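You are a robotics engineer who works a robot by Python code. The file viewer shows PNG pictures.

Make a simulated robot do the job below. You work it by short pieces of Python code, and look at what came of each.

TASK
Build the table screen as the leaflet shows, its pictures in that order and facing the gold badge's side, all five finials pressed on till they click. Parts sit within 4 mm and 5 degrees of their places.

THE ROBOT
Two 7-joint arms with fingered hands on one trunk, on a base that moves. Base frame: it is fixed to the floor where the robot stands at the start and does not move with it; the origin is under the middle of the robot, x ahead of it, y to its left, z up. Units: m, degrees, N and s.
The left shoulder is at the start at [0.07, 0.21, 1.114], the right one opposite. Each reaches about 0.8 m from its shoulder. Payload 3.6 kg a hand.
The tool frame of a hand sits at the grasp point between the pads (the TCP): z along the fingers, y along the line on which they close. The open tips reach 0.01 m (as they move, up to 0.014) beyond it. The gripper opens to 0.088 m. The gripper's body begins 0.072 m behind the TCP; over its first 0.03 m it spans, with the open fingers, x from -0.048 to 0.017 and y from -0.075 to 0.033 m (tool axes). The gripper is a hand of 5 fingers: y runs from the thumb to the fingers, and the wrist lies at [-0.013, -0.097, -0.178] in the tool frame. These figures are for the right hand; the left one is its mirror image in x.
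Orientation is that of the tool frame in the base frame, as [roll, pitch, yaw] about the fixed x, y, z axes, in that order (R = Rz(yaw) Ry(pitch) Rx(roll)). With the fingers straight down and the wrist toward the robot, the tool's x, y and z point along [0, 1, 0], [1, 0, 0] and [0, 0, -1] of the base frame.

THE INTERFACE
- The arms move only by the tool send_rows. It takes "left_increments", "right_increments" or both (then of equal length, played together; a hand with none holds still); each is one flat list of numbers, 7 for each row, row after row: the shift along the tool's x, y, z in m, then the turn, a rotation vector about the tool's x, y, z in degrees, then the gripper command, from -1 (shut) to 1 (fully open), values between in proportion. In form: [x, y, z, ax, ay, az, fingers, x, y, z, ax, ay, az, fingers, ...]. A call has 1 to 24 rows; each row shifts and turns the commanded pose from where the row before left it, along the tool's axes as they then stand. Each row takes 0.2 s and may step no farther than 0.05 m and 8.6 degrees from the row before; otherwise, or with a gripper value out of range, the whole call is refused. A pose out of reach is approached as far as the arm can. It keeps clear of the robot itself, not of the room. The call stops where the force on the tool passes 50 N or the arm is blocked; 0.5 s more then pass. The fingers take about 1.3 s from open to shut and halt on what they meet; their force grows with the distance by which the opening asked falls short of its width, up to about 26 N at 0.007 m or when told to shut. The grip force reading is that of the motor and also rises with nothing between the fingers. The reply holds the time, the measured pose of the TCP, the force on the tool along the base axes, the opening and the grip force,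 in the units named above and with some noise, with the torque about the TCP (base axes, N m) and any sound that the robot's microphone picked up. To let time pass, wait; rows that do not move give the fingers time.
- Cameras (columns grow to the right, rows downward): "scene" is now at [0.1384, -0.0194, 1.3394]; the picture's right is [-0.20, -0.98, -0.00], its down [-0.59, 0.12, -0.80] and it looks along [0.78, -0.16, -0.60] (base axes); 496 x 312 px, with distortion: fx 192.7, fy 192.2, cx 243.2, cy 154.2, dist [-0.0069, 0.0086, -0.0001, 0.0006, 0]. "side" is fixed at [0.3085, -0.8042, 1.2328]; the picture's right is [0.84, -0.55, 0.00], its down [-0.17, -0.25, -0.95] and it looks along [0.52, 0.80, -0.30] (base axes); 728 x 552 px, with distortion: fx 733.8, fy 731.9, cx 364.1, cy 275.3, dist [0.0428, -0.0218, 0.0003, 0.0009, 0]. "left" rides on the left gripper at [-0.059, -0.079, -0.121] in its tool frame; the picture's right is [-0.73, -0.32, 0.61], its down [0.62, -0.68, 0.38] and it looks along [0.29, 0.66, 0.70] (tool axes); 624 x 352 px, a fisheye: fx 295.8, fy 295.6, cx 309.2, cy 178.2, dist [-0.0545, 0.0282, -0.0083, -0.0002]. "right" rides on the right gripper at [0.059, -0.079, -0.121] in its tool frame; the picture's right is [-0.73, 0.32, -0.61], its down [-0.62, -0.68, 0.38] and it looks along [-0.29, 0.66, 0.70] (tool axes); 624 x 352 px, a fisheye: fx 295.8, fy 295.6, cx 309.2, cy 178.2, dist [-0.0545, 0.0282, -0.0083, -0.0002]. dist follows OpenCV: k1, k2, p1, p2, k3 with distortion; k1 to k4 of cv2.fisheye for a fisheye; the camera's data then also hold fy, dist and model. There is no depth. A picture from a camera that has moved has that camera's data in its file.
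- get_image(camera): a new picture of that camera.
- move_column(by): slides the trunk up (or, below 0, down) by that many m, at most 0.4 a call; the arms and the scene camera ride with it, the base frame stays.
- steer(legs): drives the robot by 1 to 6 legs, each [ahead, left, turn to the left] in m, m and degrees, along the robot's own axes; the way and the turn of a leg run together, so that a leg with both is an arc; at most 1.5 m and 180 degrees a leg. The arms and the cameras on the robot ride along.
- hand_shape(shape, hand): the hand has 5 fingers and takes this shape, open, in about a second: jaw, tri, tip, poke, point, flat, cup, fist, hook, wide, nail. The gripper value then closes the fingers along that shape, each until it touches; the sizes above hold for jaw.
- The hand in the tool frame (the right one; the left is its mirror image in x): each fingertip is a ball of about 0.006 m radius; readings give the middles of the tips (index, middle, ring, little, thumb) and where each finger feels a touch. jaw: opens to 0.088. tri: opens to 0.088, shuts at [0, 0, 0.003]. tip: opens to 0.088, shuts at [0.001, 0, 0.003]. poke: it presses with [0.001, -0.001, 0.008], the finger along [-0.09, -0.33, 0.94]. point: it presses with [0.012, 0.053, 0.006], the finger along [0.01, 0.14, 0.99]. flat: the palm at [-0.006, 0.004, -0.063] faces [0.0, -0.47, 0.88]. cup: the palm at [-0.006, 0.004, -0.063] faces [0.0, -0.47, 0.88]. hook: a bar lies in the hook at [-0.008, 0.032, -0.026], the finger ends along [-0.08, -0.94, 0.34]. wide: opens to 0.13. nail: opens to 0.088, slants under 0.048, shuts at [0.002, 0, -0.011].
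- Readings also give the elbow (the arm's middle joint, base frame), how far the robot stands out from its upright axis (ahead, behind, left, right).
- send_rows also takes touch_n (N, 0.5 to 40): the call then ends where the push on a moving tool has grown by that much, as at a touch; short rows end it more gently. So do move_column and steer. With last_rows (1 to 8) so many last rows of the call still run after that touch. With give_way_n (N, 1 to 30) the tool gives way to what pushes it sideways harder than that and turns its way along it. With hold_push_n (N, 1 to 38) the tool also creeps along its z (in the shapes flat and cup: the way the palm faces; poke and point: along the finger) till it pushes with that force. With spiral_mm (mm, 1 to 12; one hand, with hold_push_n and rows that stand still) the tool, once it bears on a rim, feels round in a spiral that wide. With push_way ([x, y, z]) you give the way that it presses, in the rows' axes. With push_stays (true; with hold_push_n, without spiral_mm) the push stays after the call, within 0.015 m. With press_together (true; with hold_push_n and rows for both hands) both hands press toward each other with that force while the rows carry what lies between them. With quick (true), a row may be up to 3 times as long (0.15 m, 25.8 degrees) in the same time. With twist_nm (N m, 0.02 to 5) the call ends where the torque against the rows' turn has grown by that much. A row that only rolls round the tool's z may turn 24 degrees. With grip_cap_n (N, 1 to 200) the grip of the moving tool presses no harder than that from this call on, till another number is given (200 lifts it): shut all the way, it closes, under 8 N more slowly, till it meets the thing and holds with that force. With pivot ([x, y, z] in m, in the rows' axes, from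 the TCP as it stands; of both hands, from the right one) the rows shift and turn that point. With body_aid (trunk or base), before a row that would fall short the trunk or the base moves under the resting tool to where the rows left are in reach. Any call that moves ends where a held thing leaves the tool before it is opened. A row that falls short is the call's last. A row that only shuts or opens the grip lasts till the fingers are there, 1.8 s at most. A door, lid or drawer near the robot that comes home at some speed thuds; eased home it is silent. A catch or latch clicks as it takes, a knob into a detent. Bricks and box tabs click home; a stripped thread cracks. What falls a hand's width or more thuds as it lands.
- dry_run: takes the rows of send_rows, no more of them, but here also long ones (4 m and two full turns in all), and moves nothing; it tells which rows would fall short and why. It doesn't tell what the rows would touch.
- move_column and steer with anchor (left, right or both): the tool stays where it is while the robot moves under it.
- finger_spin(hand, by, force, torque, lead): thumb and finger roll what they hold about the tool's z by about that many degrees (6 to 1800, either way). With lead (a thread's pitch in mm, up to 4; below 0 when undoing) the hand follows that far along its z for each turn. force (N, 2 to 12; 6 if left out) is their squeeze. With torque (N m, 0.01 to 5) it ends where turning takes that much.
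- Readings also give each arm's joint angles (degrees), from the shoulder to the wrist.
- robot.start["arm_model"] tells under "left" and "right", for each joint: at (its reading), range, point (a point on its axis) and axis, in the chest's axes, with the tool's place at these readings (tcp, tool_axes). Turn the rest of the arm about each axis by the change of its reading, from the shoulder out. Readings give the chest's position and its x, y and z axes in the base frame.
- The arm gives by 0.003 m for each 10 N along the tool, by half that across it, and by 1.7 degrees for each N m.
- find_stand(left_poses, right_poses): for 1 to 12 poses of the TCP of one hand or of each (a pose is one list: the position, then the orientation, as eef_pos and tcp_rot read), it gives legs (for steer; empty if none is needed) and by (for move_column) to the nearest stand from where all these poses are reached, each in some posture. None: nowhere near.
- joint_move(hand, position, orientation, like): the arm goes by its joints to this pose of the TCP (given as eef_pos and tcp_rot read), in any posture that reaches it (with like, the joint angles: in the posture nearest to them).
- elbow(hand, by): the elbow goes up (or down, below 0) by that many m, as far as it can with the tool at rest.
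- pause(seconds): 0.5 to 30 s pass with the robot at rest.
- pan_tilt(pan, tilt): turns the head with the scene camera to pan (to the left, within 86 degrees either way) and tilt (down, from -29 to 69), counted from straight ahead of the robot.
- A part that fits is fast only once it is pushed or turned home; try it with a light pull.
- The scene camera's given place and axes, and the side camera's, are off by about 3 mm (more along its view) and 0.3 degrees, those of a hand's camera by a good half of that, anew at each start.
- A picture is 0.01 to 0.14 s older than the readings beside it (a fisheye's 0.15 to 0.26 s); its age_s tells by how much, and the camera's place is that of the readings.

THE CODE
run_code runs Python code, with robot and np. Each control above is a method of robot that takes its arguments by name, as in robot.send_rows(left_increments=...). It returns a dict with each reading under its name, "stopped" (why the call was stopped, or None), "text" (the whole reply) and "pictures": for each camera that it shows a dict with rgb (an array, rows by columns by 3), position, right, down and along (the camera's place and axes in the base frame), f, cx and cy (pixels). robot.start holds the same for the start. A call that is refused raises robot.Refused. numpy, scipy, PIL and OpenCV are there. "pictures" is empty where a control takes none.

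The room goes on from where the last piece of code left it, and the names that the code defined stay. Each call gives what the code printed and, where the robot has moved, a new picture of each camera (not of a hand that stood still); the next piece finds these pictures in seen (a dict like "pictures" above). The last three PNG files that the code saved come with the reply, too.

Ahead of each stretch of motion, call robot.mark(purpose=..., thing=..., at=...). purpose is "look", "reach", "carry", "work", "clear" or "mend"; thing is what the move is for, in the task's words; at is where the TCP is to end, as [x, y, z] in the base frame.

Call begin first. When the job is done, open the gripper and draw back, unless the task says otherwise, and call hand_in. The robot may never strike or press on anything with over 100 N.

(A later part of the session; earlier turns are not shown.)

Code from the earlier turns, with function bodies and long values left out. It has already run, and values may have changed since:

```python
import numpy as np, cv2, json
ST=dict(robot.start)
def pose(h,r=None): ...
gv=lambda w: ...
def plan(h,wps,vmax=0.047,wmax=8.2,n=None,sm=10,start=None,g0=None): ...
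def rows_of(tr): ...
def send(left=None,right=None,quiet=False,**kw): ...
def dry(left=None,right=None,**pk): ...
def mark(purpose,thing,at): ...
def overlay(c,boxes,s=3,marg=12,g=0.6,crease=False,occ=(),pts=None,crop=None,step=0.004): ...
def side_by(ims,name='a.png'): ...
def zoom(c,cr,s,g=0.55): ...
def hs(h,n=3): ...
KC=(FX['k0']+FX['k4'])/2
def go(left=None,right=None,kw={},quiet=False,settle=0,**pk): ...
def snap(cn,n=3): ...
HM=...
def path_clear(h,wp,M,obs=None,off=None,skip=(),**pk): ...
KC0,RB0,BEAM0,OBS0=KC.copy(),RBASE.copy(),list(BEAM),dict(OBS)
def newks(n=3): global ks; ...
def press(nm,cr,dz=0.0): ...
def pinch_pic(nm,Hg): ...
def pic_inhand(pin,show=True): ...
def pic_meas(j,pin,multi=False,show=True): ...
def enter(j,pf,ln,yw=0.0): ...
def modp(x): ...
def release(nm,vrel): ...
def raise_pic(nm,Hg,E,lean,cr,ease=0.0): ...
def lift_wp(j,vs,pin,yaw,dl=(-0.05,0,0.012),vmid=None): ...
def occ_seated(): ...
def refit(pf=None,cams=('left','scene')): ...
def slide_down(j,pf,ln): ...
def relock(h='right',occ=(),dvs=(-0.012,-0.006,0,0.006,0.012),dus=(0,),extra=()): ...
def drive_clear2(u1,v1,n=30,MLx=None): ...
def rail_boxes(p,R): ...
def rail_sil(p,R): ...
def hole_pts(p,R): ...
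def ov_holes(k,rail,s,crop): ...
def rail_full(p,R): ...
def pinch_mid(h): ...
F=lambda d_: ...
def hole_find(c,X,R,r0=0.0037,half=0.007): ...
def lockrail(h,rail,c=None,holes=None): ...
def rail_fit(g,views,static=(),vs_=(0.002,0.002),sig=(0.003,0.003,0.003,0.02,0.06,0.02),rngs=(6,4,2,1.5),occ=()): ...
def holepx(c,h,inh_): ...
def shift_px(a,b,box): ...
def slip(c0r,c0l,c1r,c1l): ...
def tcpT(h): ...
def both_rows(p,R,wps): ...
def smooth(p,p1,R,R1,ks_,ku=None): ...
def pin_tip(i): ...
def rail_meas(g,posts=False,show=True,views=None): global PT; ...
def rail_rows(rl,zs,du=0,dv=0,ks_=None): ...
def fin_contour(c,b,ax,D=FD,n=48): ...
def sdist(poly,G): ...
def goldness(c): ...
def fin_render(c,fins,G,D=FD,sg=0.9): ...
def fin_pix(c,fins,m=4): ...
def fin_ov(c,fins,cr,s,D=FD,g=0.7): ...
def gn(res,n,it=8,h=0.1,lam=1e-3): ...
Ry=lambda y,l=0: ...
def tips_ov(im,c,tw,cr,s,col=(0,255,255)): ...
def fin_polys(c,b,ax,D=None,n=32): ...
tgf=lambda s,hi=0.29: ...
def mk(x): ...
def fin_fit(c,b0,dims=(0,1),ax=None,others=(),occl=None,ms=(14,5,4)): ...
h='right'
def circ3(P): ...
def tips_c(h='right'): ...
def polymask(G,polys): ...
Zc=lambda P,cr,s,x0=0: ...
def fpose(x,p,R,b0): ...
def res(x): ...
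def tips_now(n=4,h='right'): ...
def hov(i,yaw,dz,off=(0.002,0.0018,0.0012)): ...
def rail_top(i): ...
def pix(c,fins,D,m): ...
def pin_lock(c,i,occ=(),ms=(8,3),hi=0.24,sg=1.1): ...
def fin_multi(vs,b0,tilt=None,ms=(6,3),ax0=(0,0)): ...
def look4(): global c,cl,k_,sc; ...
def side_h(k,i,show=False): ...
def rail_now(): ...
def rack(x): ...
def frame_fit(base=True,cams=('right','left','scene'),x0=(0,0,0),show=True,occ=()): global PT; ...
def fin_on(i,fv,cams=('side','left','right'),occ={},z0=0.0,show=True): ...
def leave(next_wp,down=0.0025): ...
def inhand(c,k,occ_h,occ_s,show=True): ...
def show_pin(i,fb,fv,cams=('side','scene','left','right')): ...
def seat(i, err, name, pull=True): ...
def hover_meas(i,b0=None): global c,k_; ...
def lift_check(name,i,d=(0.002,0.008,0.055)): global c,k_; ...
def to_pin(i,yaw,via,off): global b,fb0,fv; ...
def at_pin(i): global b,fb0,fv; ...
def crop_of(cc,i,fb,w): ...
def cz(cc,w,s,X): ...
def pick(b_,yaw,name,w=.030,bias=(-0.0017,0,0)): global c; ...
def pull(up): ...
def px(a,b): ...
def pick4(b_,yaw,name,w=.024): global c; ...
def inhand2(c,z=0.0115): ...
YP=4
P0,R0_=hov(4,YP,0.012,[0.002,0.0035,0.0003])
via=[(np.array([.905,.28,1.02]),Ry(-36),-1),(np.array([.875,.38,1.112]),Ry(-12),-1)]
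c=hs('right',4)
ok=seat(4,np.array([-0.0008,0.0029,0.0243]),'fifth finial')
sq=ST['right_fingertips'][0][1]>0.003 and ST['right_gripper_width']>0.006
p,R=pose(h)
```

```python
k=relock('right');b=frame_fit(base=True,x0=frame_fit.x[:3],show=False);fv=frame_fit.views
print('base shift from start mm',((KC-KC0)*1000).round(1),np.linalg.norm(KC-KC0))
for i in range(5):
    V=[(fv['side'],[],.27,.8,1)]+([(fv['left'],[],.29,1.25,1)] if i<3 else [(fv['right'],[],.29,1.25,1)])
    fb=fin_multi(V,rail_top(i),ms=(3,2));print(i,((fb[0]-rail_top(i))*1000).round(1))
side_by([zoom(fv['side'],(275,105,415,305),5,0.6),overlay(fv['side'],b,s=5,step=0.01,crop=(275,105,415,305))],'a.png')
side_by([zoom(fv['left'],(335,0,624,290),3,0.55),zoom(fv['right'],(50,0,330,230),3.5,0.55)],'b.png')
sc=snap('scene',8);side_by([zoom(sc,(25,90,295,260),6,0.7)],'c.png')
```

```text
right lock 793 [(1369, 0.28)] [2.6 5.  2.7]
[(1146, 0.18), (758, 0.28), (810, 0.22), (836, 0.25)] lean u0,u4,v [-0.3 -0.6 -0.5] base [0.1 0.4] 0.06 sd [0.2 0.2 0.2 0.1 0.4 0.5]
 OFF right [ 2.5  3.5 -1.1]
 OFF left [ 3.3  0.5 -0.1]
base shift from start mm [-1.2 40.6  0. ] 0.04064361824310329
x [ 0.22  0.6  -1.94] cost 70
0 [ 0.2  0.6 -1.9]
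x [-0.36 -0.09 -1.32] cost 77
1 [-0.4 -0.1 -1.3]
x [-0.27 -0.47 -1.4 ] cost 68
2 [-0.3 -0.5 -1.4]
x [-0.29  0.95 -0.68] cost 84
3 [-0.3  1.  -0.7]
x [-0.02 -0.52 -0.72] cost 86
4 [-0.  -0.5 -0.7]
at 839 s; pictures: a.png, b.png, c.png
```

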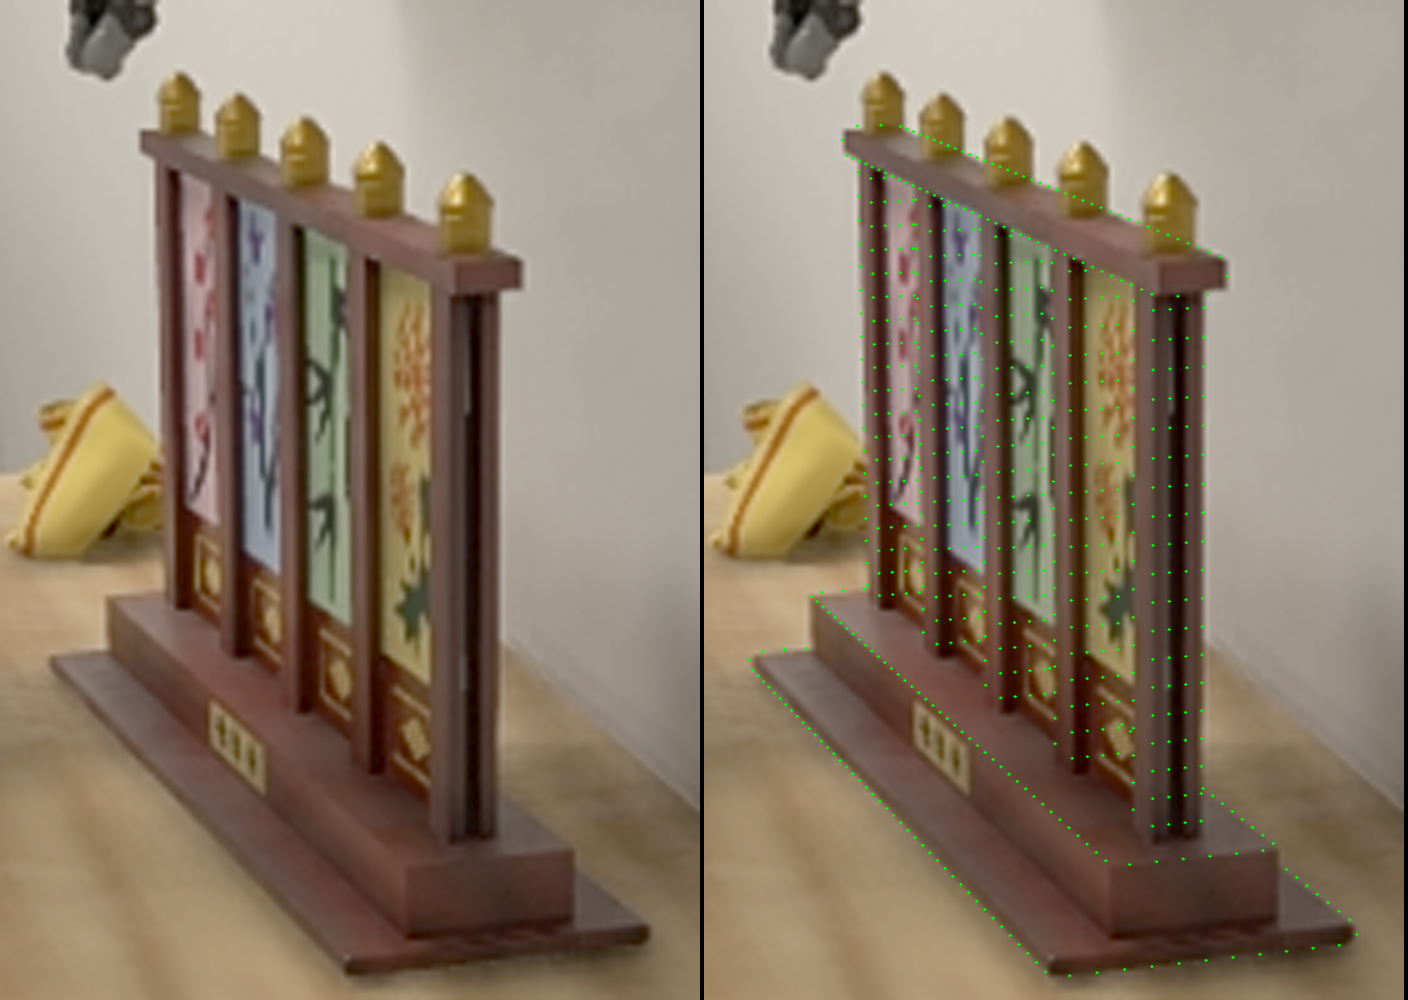

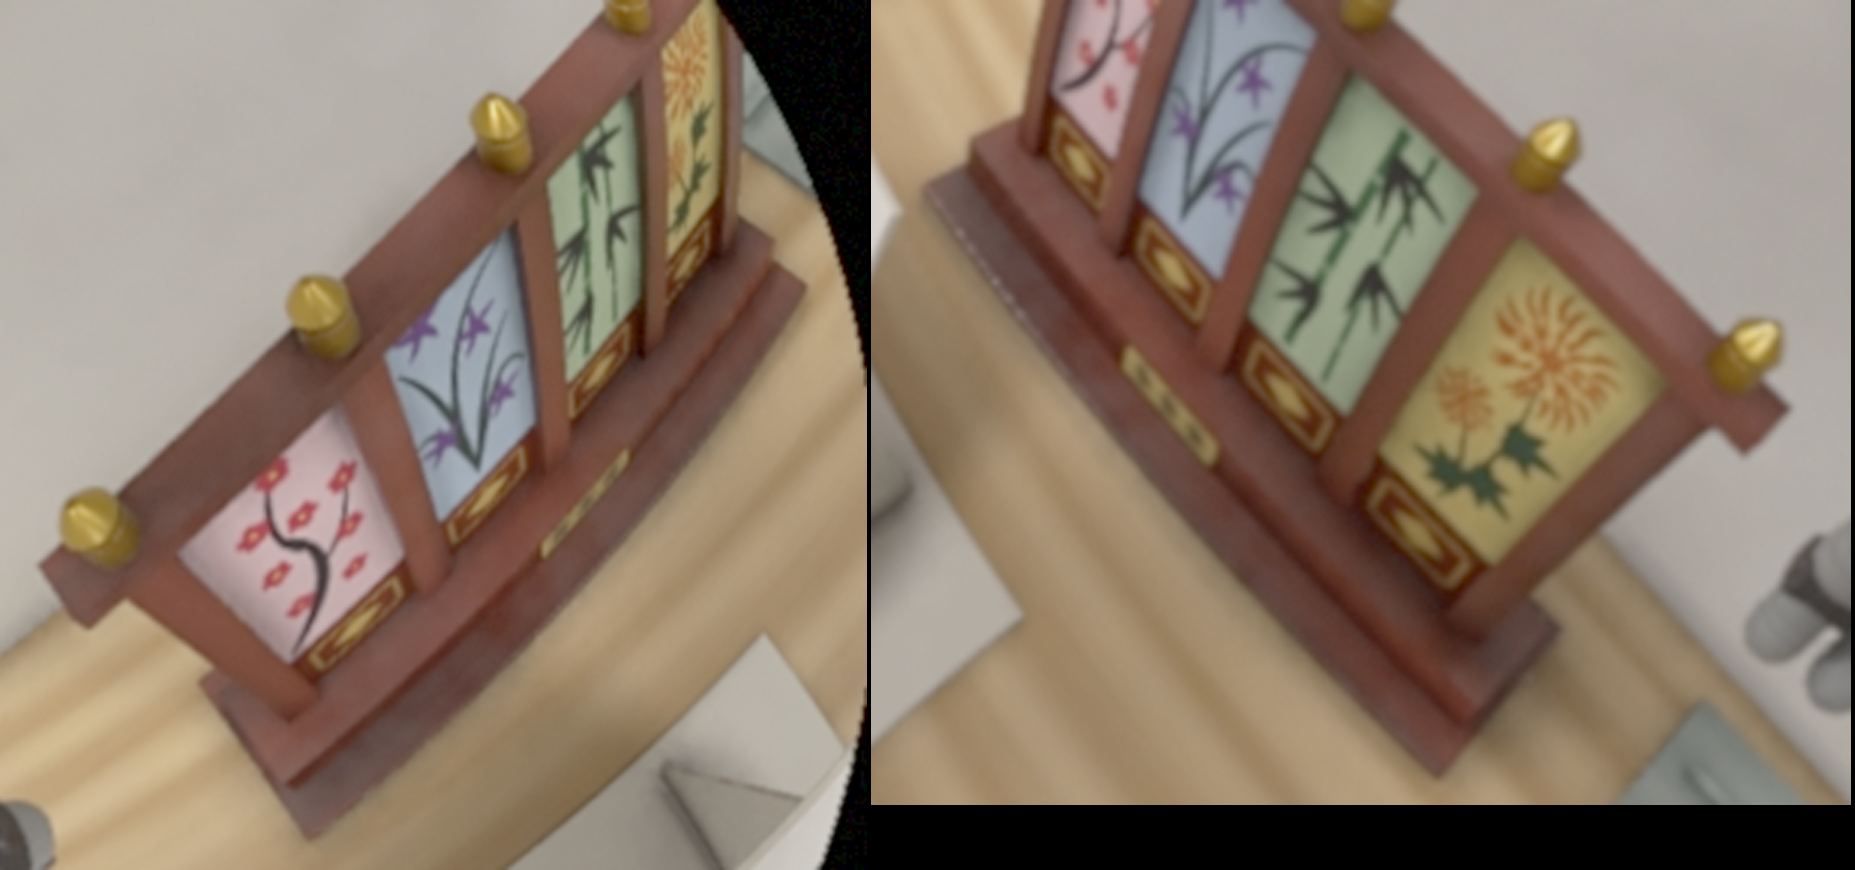

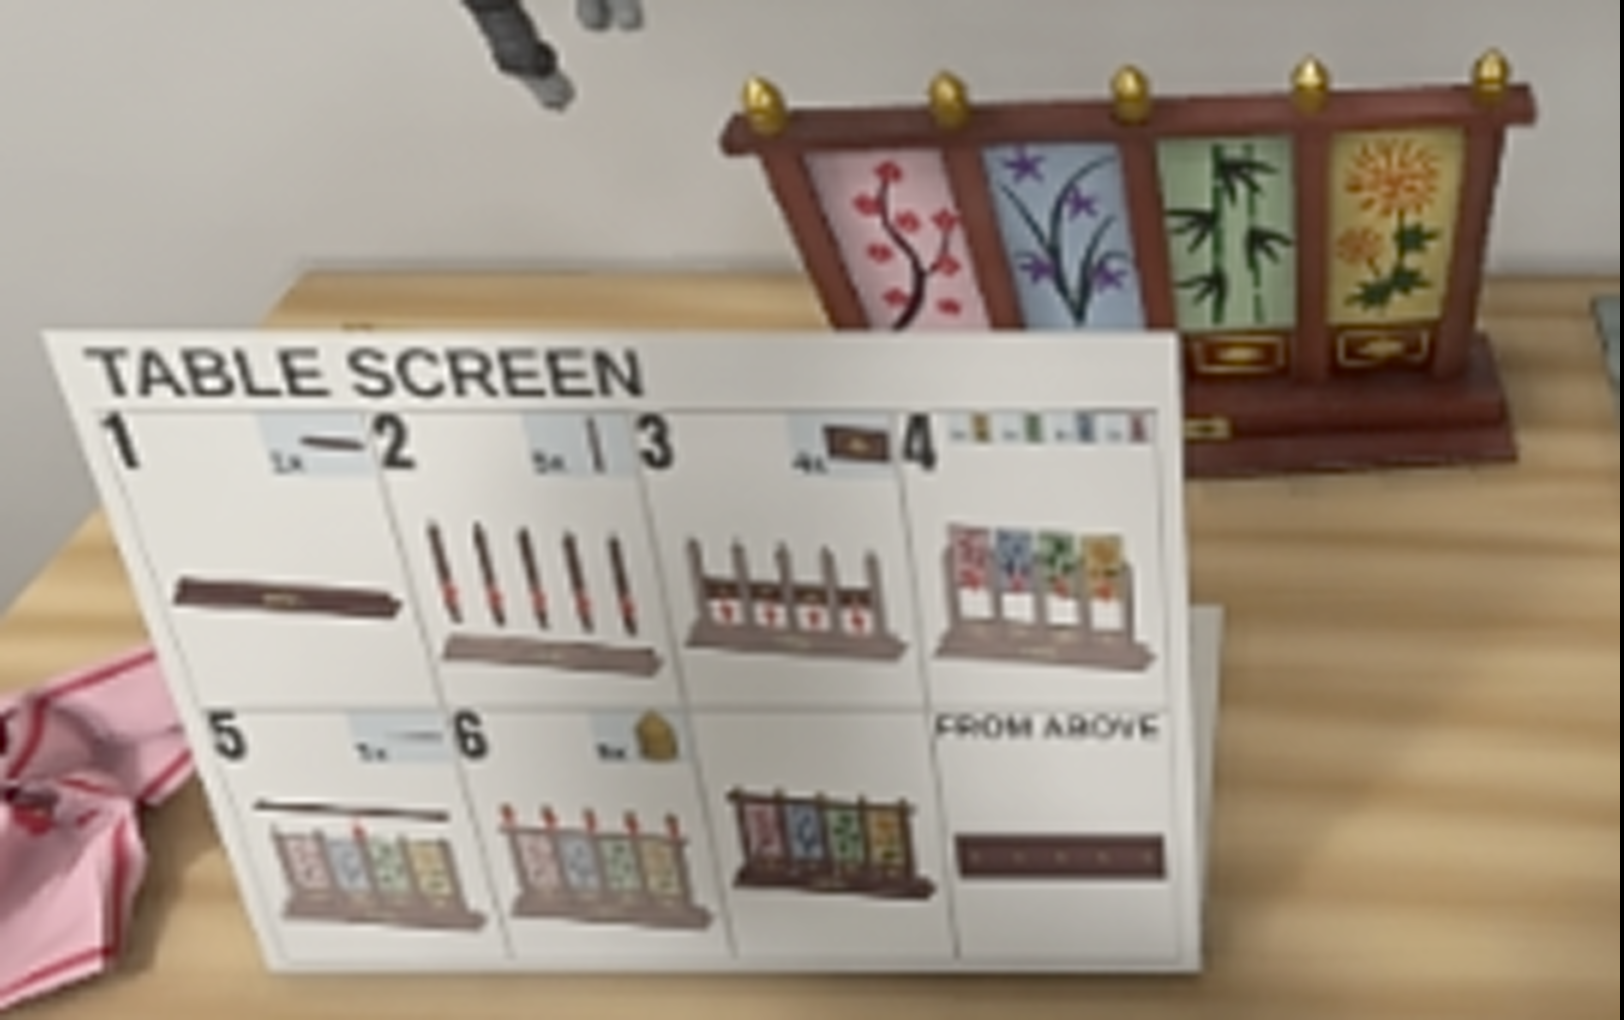

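```python
k_=newks(10);print([side_h(k_,i).tolist() for i in range(5)])
wl=[(np.array([.67,.95,1.165]),Ry(0),1.0)];pr=pose('right');wr=[(np.array([.67,.39,1.13]),Ry(8),1.0)]
path_clear('left',wl,HM['tri'],skip=('pics',));path_clear('right',wr,HM['tri'],skip=('pics',));r=dry(left=wl,right=wr)
```

```text
[[0.01, -1.68], [-0.39, -1.23], [-0.33, -0.91], [-0.62, -0.46], [0.08, -0.73]]
5 rows 66shelf/m23 71shelf/m23 83leaflet/m24 79leaflet/m26 86leaflet/m26 87leaflet/m25
3 rows 139shelf/m18 143shelf/m17 163shelf/m13 167shelf/m12
5 rows: left hand would fall short: row 5 (row 5: joint 1, 6 at its end (1 is at the shoulder); short by 0.005 m and 0.0 degrees; another posture of the arm reaches the last pose; with body_aid the robot looks for a place from which the rows are in reach)
left fingertips at the last pose, as now bent (base frame): [[0.946, 0.69, 1.161], [0.95, 0.703, 1.162], [0.923, 0.726, 1.211], [0.925, 0.736, 1.217], [0.897, 0.712, 1.162]]
right fingertips at the last pose, as now bent (base frame): [[0.792, 0.174, 1.127], [0.79, 0.159, 1.127], [0.746, 0.152, 1.177], [0.744, 0.142, 1.182], [0.72, 0.177, 1.128]]
at 839 s; pictures: scene, side
```

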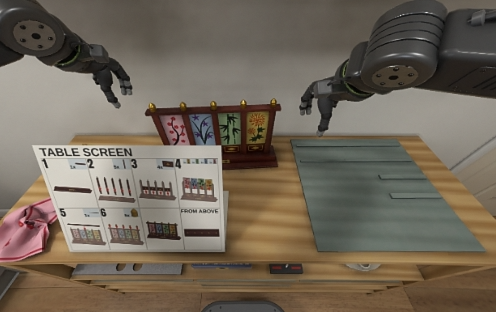

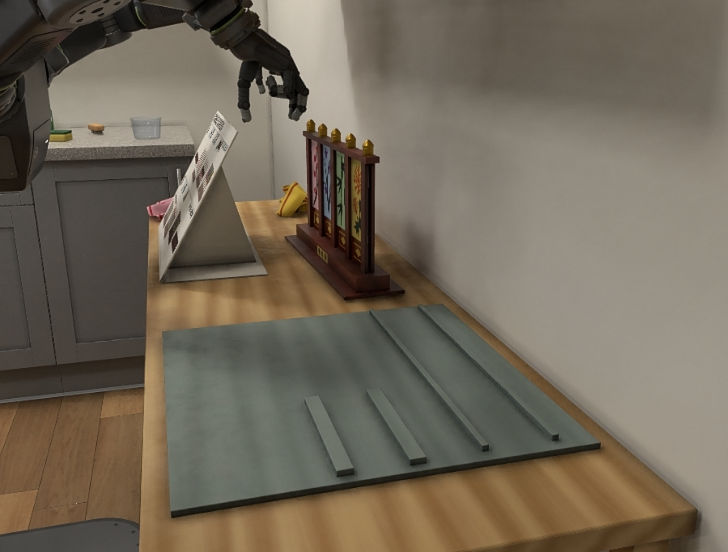

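```python
wl=[(np.array([.69,.98,1.17]),Ry(0,18),1.0)]
path_clear('left',wl,HM['tri'],skip=('pics',));r=dry(left=wl)
if 'every row' in r['text']:
    mark('clear','table screen',wl[0][0]);rl_=rows_of(plan('left',wl));rl_+=[[0,0,0,0,0,0,1.0]]*2
    r=send(left=rl_,right=[[0,0,0,0,0,0,1.0]]*len(rl_));print(r.get('heard'))
    k_=newks(6);print([side_h(k_,i).tolist() for i in range(5)])
```

```text
5 rows 66shelf/m23 75shelf/m24 85leaflet/m28 79leaflet/m24 82leaflet/m21 84leaflet/m21
5 rows: every row is in reach
left fingertips at the last pose, as now bent (base frame): [[0.974, 0.712, 1.174], [0.977, 0.726, 1.175], [0.938, 0.753, 1.212], [0.938, 0.763, 1.217], [0.927, 0.734, 1.159]]
t=841.1 stop=None
 l p=[0.6894 0.9756 1.1709] y=[ 0.951 -0.001  0.309] z=[ 0.309 -0.002 -0.951] F=[-0.2 -0.7  0. ] w=0.0828 gf=0  el=[0.31 1.09 1.17] q=131 98 -101 124 77 -69 29
 r p=[0.7012 0.4228 1.1299] y=[0.984 0.177 0.002] z=[ 0.002  0.    -1.   ] F=[ 0.5  0.7 -0.3] w=0.0865 gf=0  el=[0.47 0.13 1.3 ] q=128 54 -108 126 83 -70 64
 {'left_mean force': [0.04, -0.08, 0.07], 'right_mean force': [-0.03, 0.03, 0.0]}
None
[[-0.01, -1.61], [-0.44, -1.05], [-0.31, -0.78], [-0.6, -0.44], [0.09, -0.73]]
at 841 s; pictures: scene, right, left, side
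```

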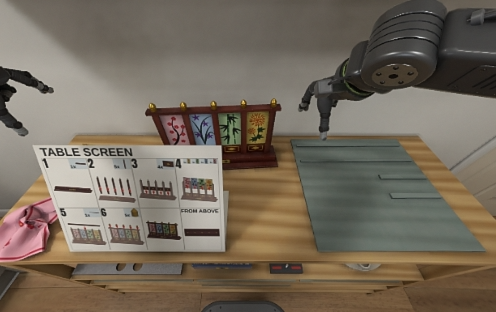

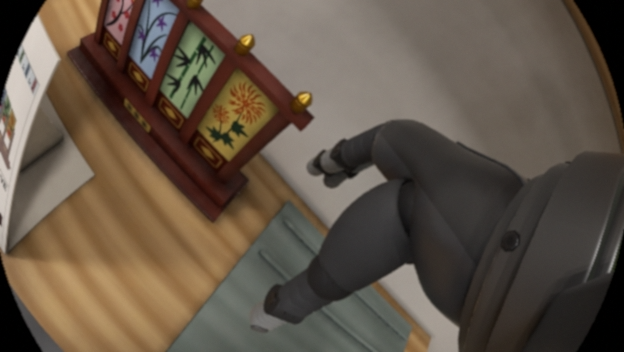

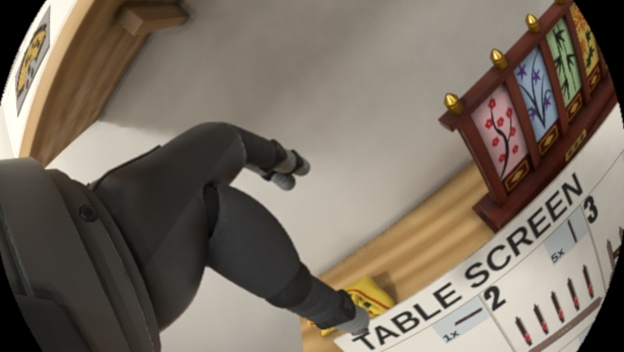

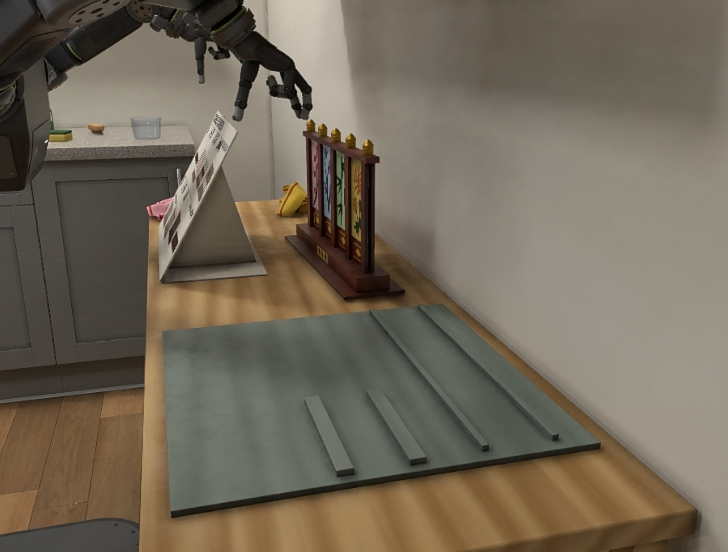

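Request:
hand_in()

```text
Handed in.
```

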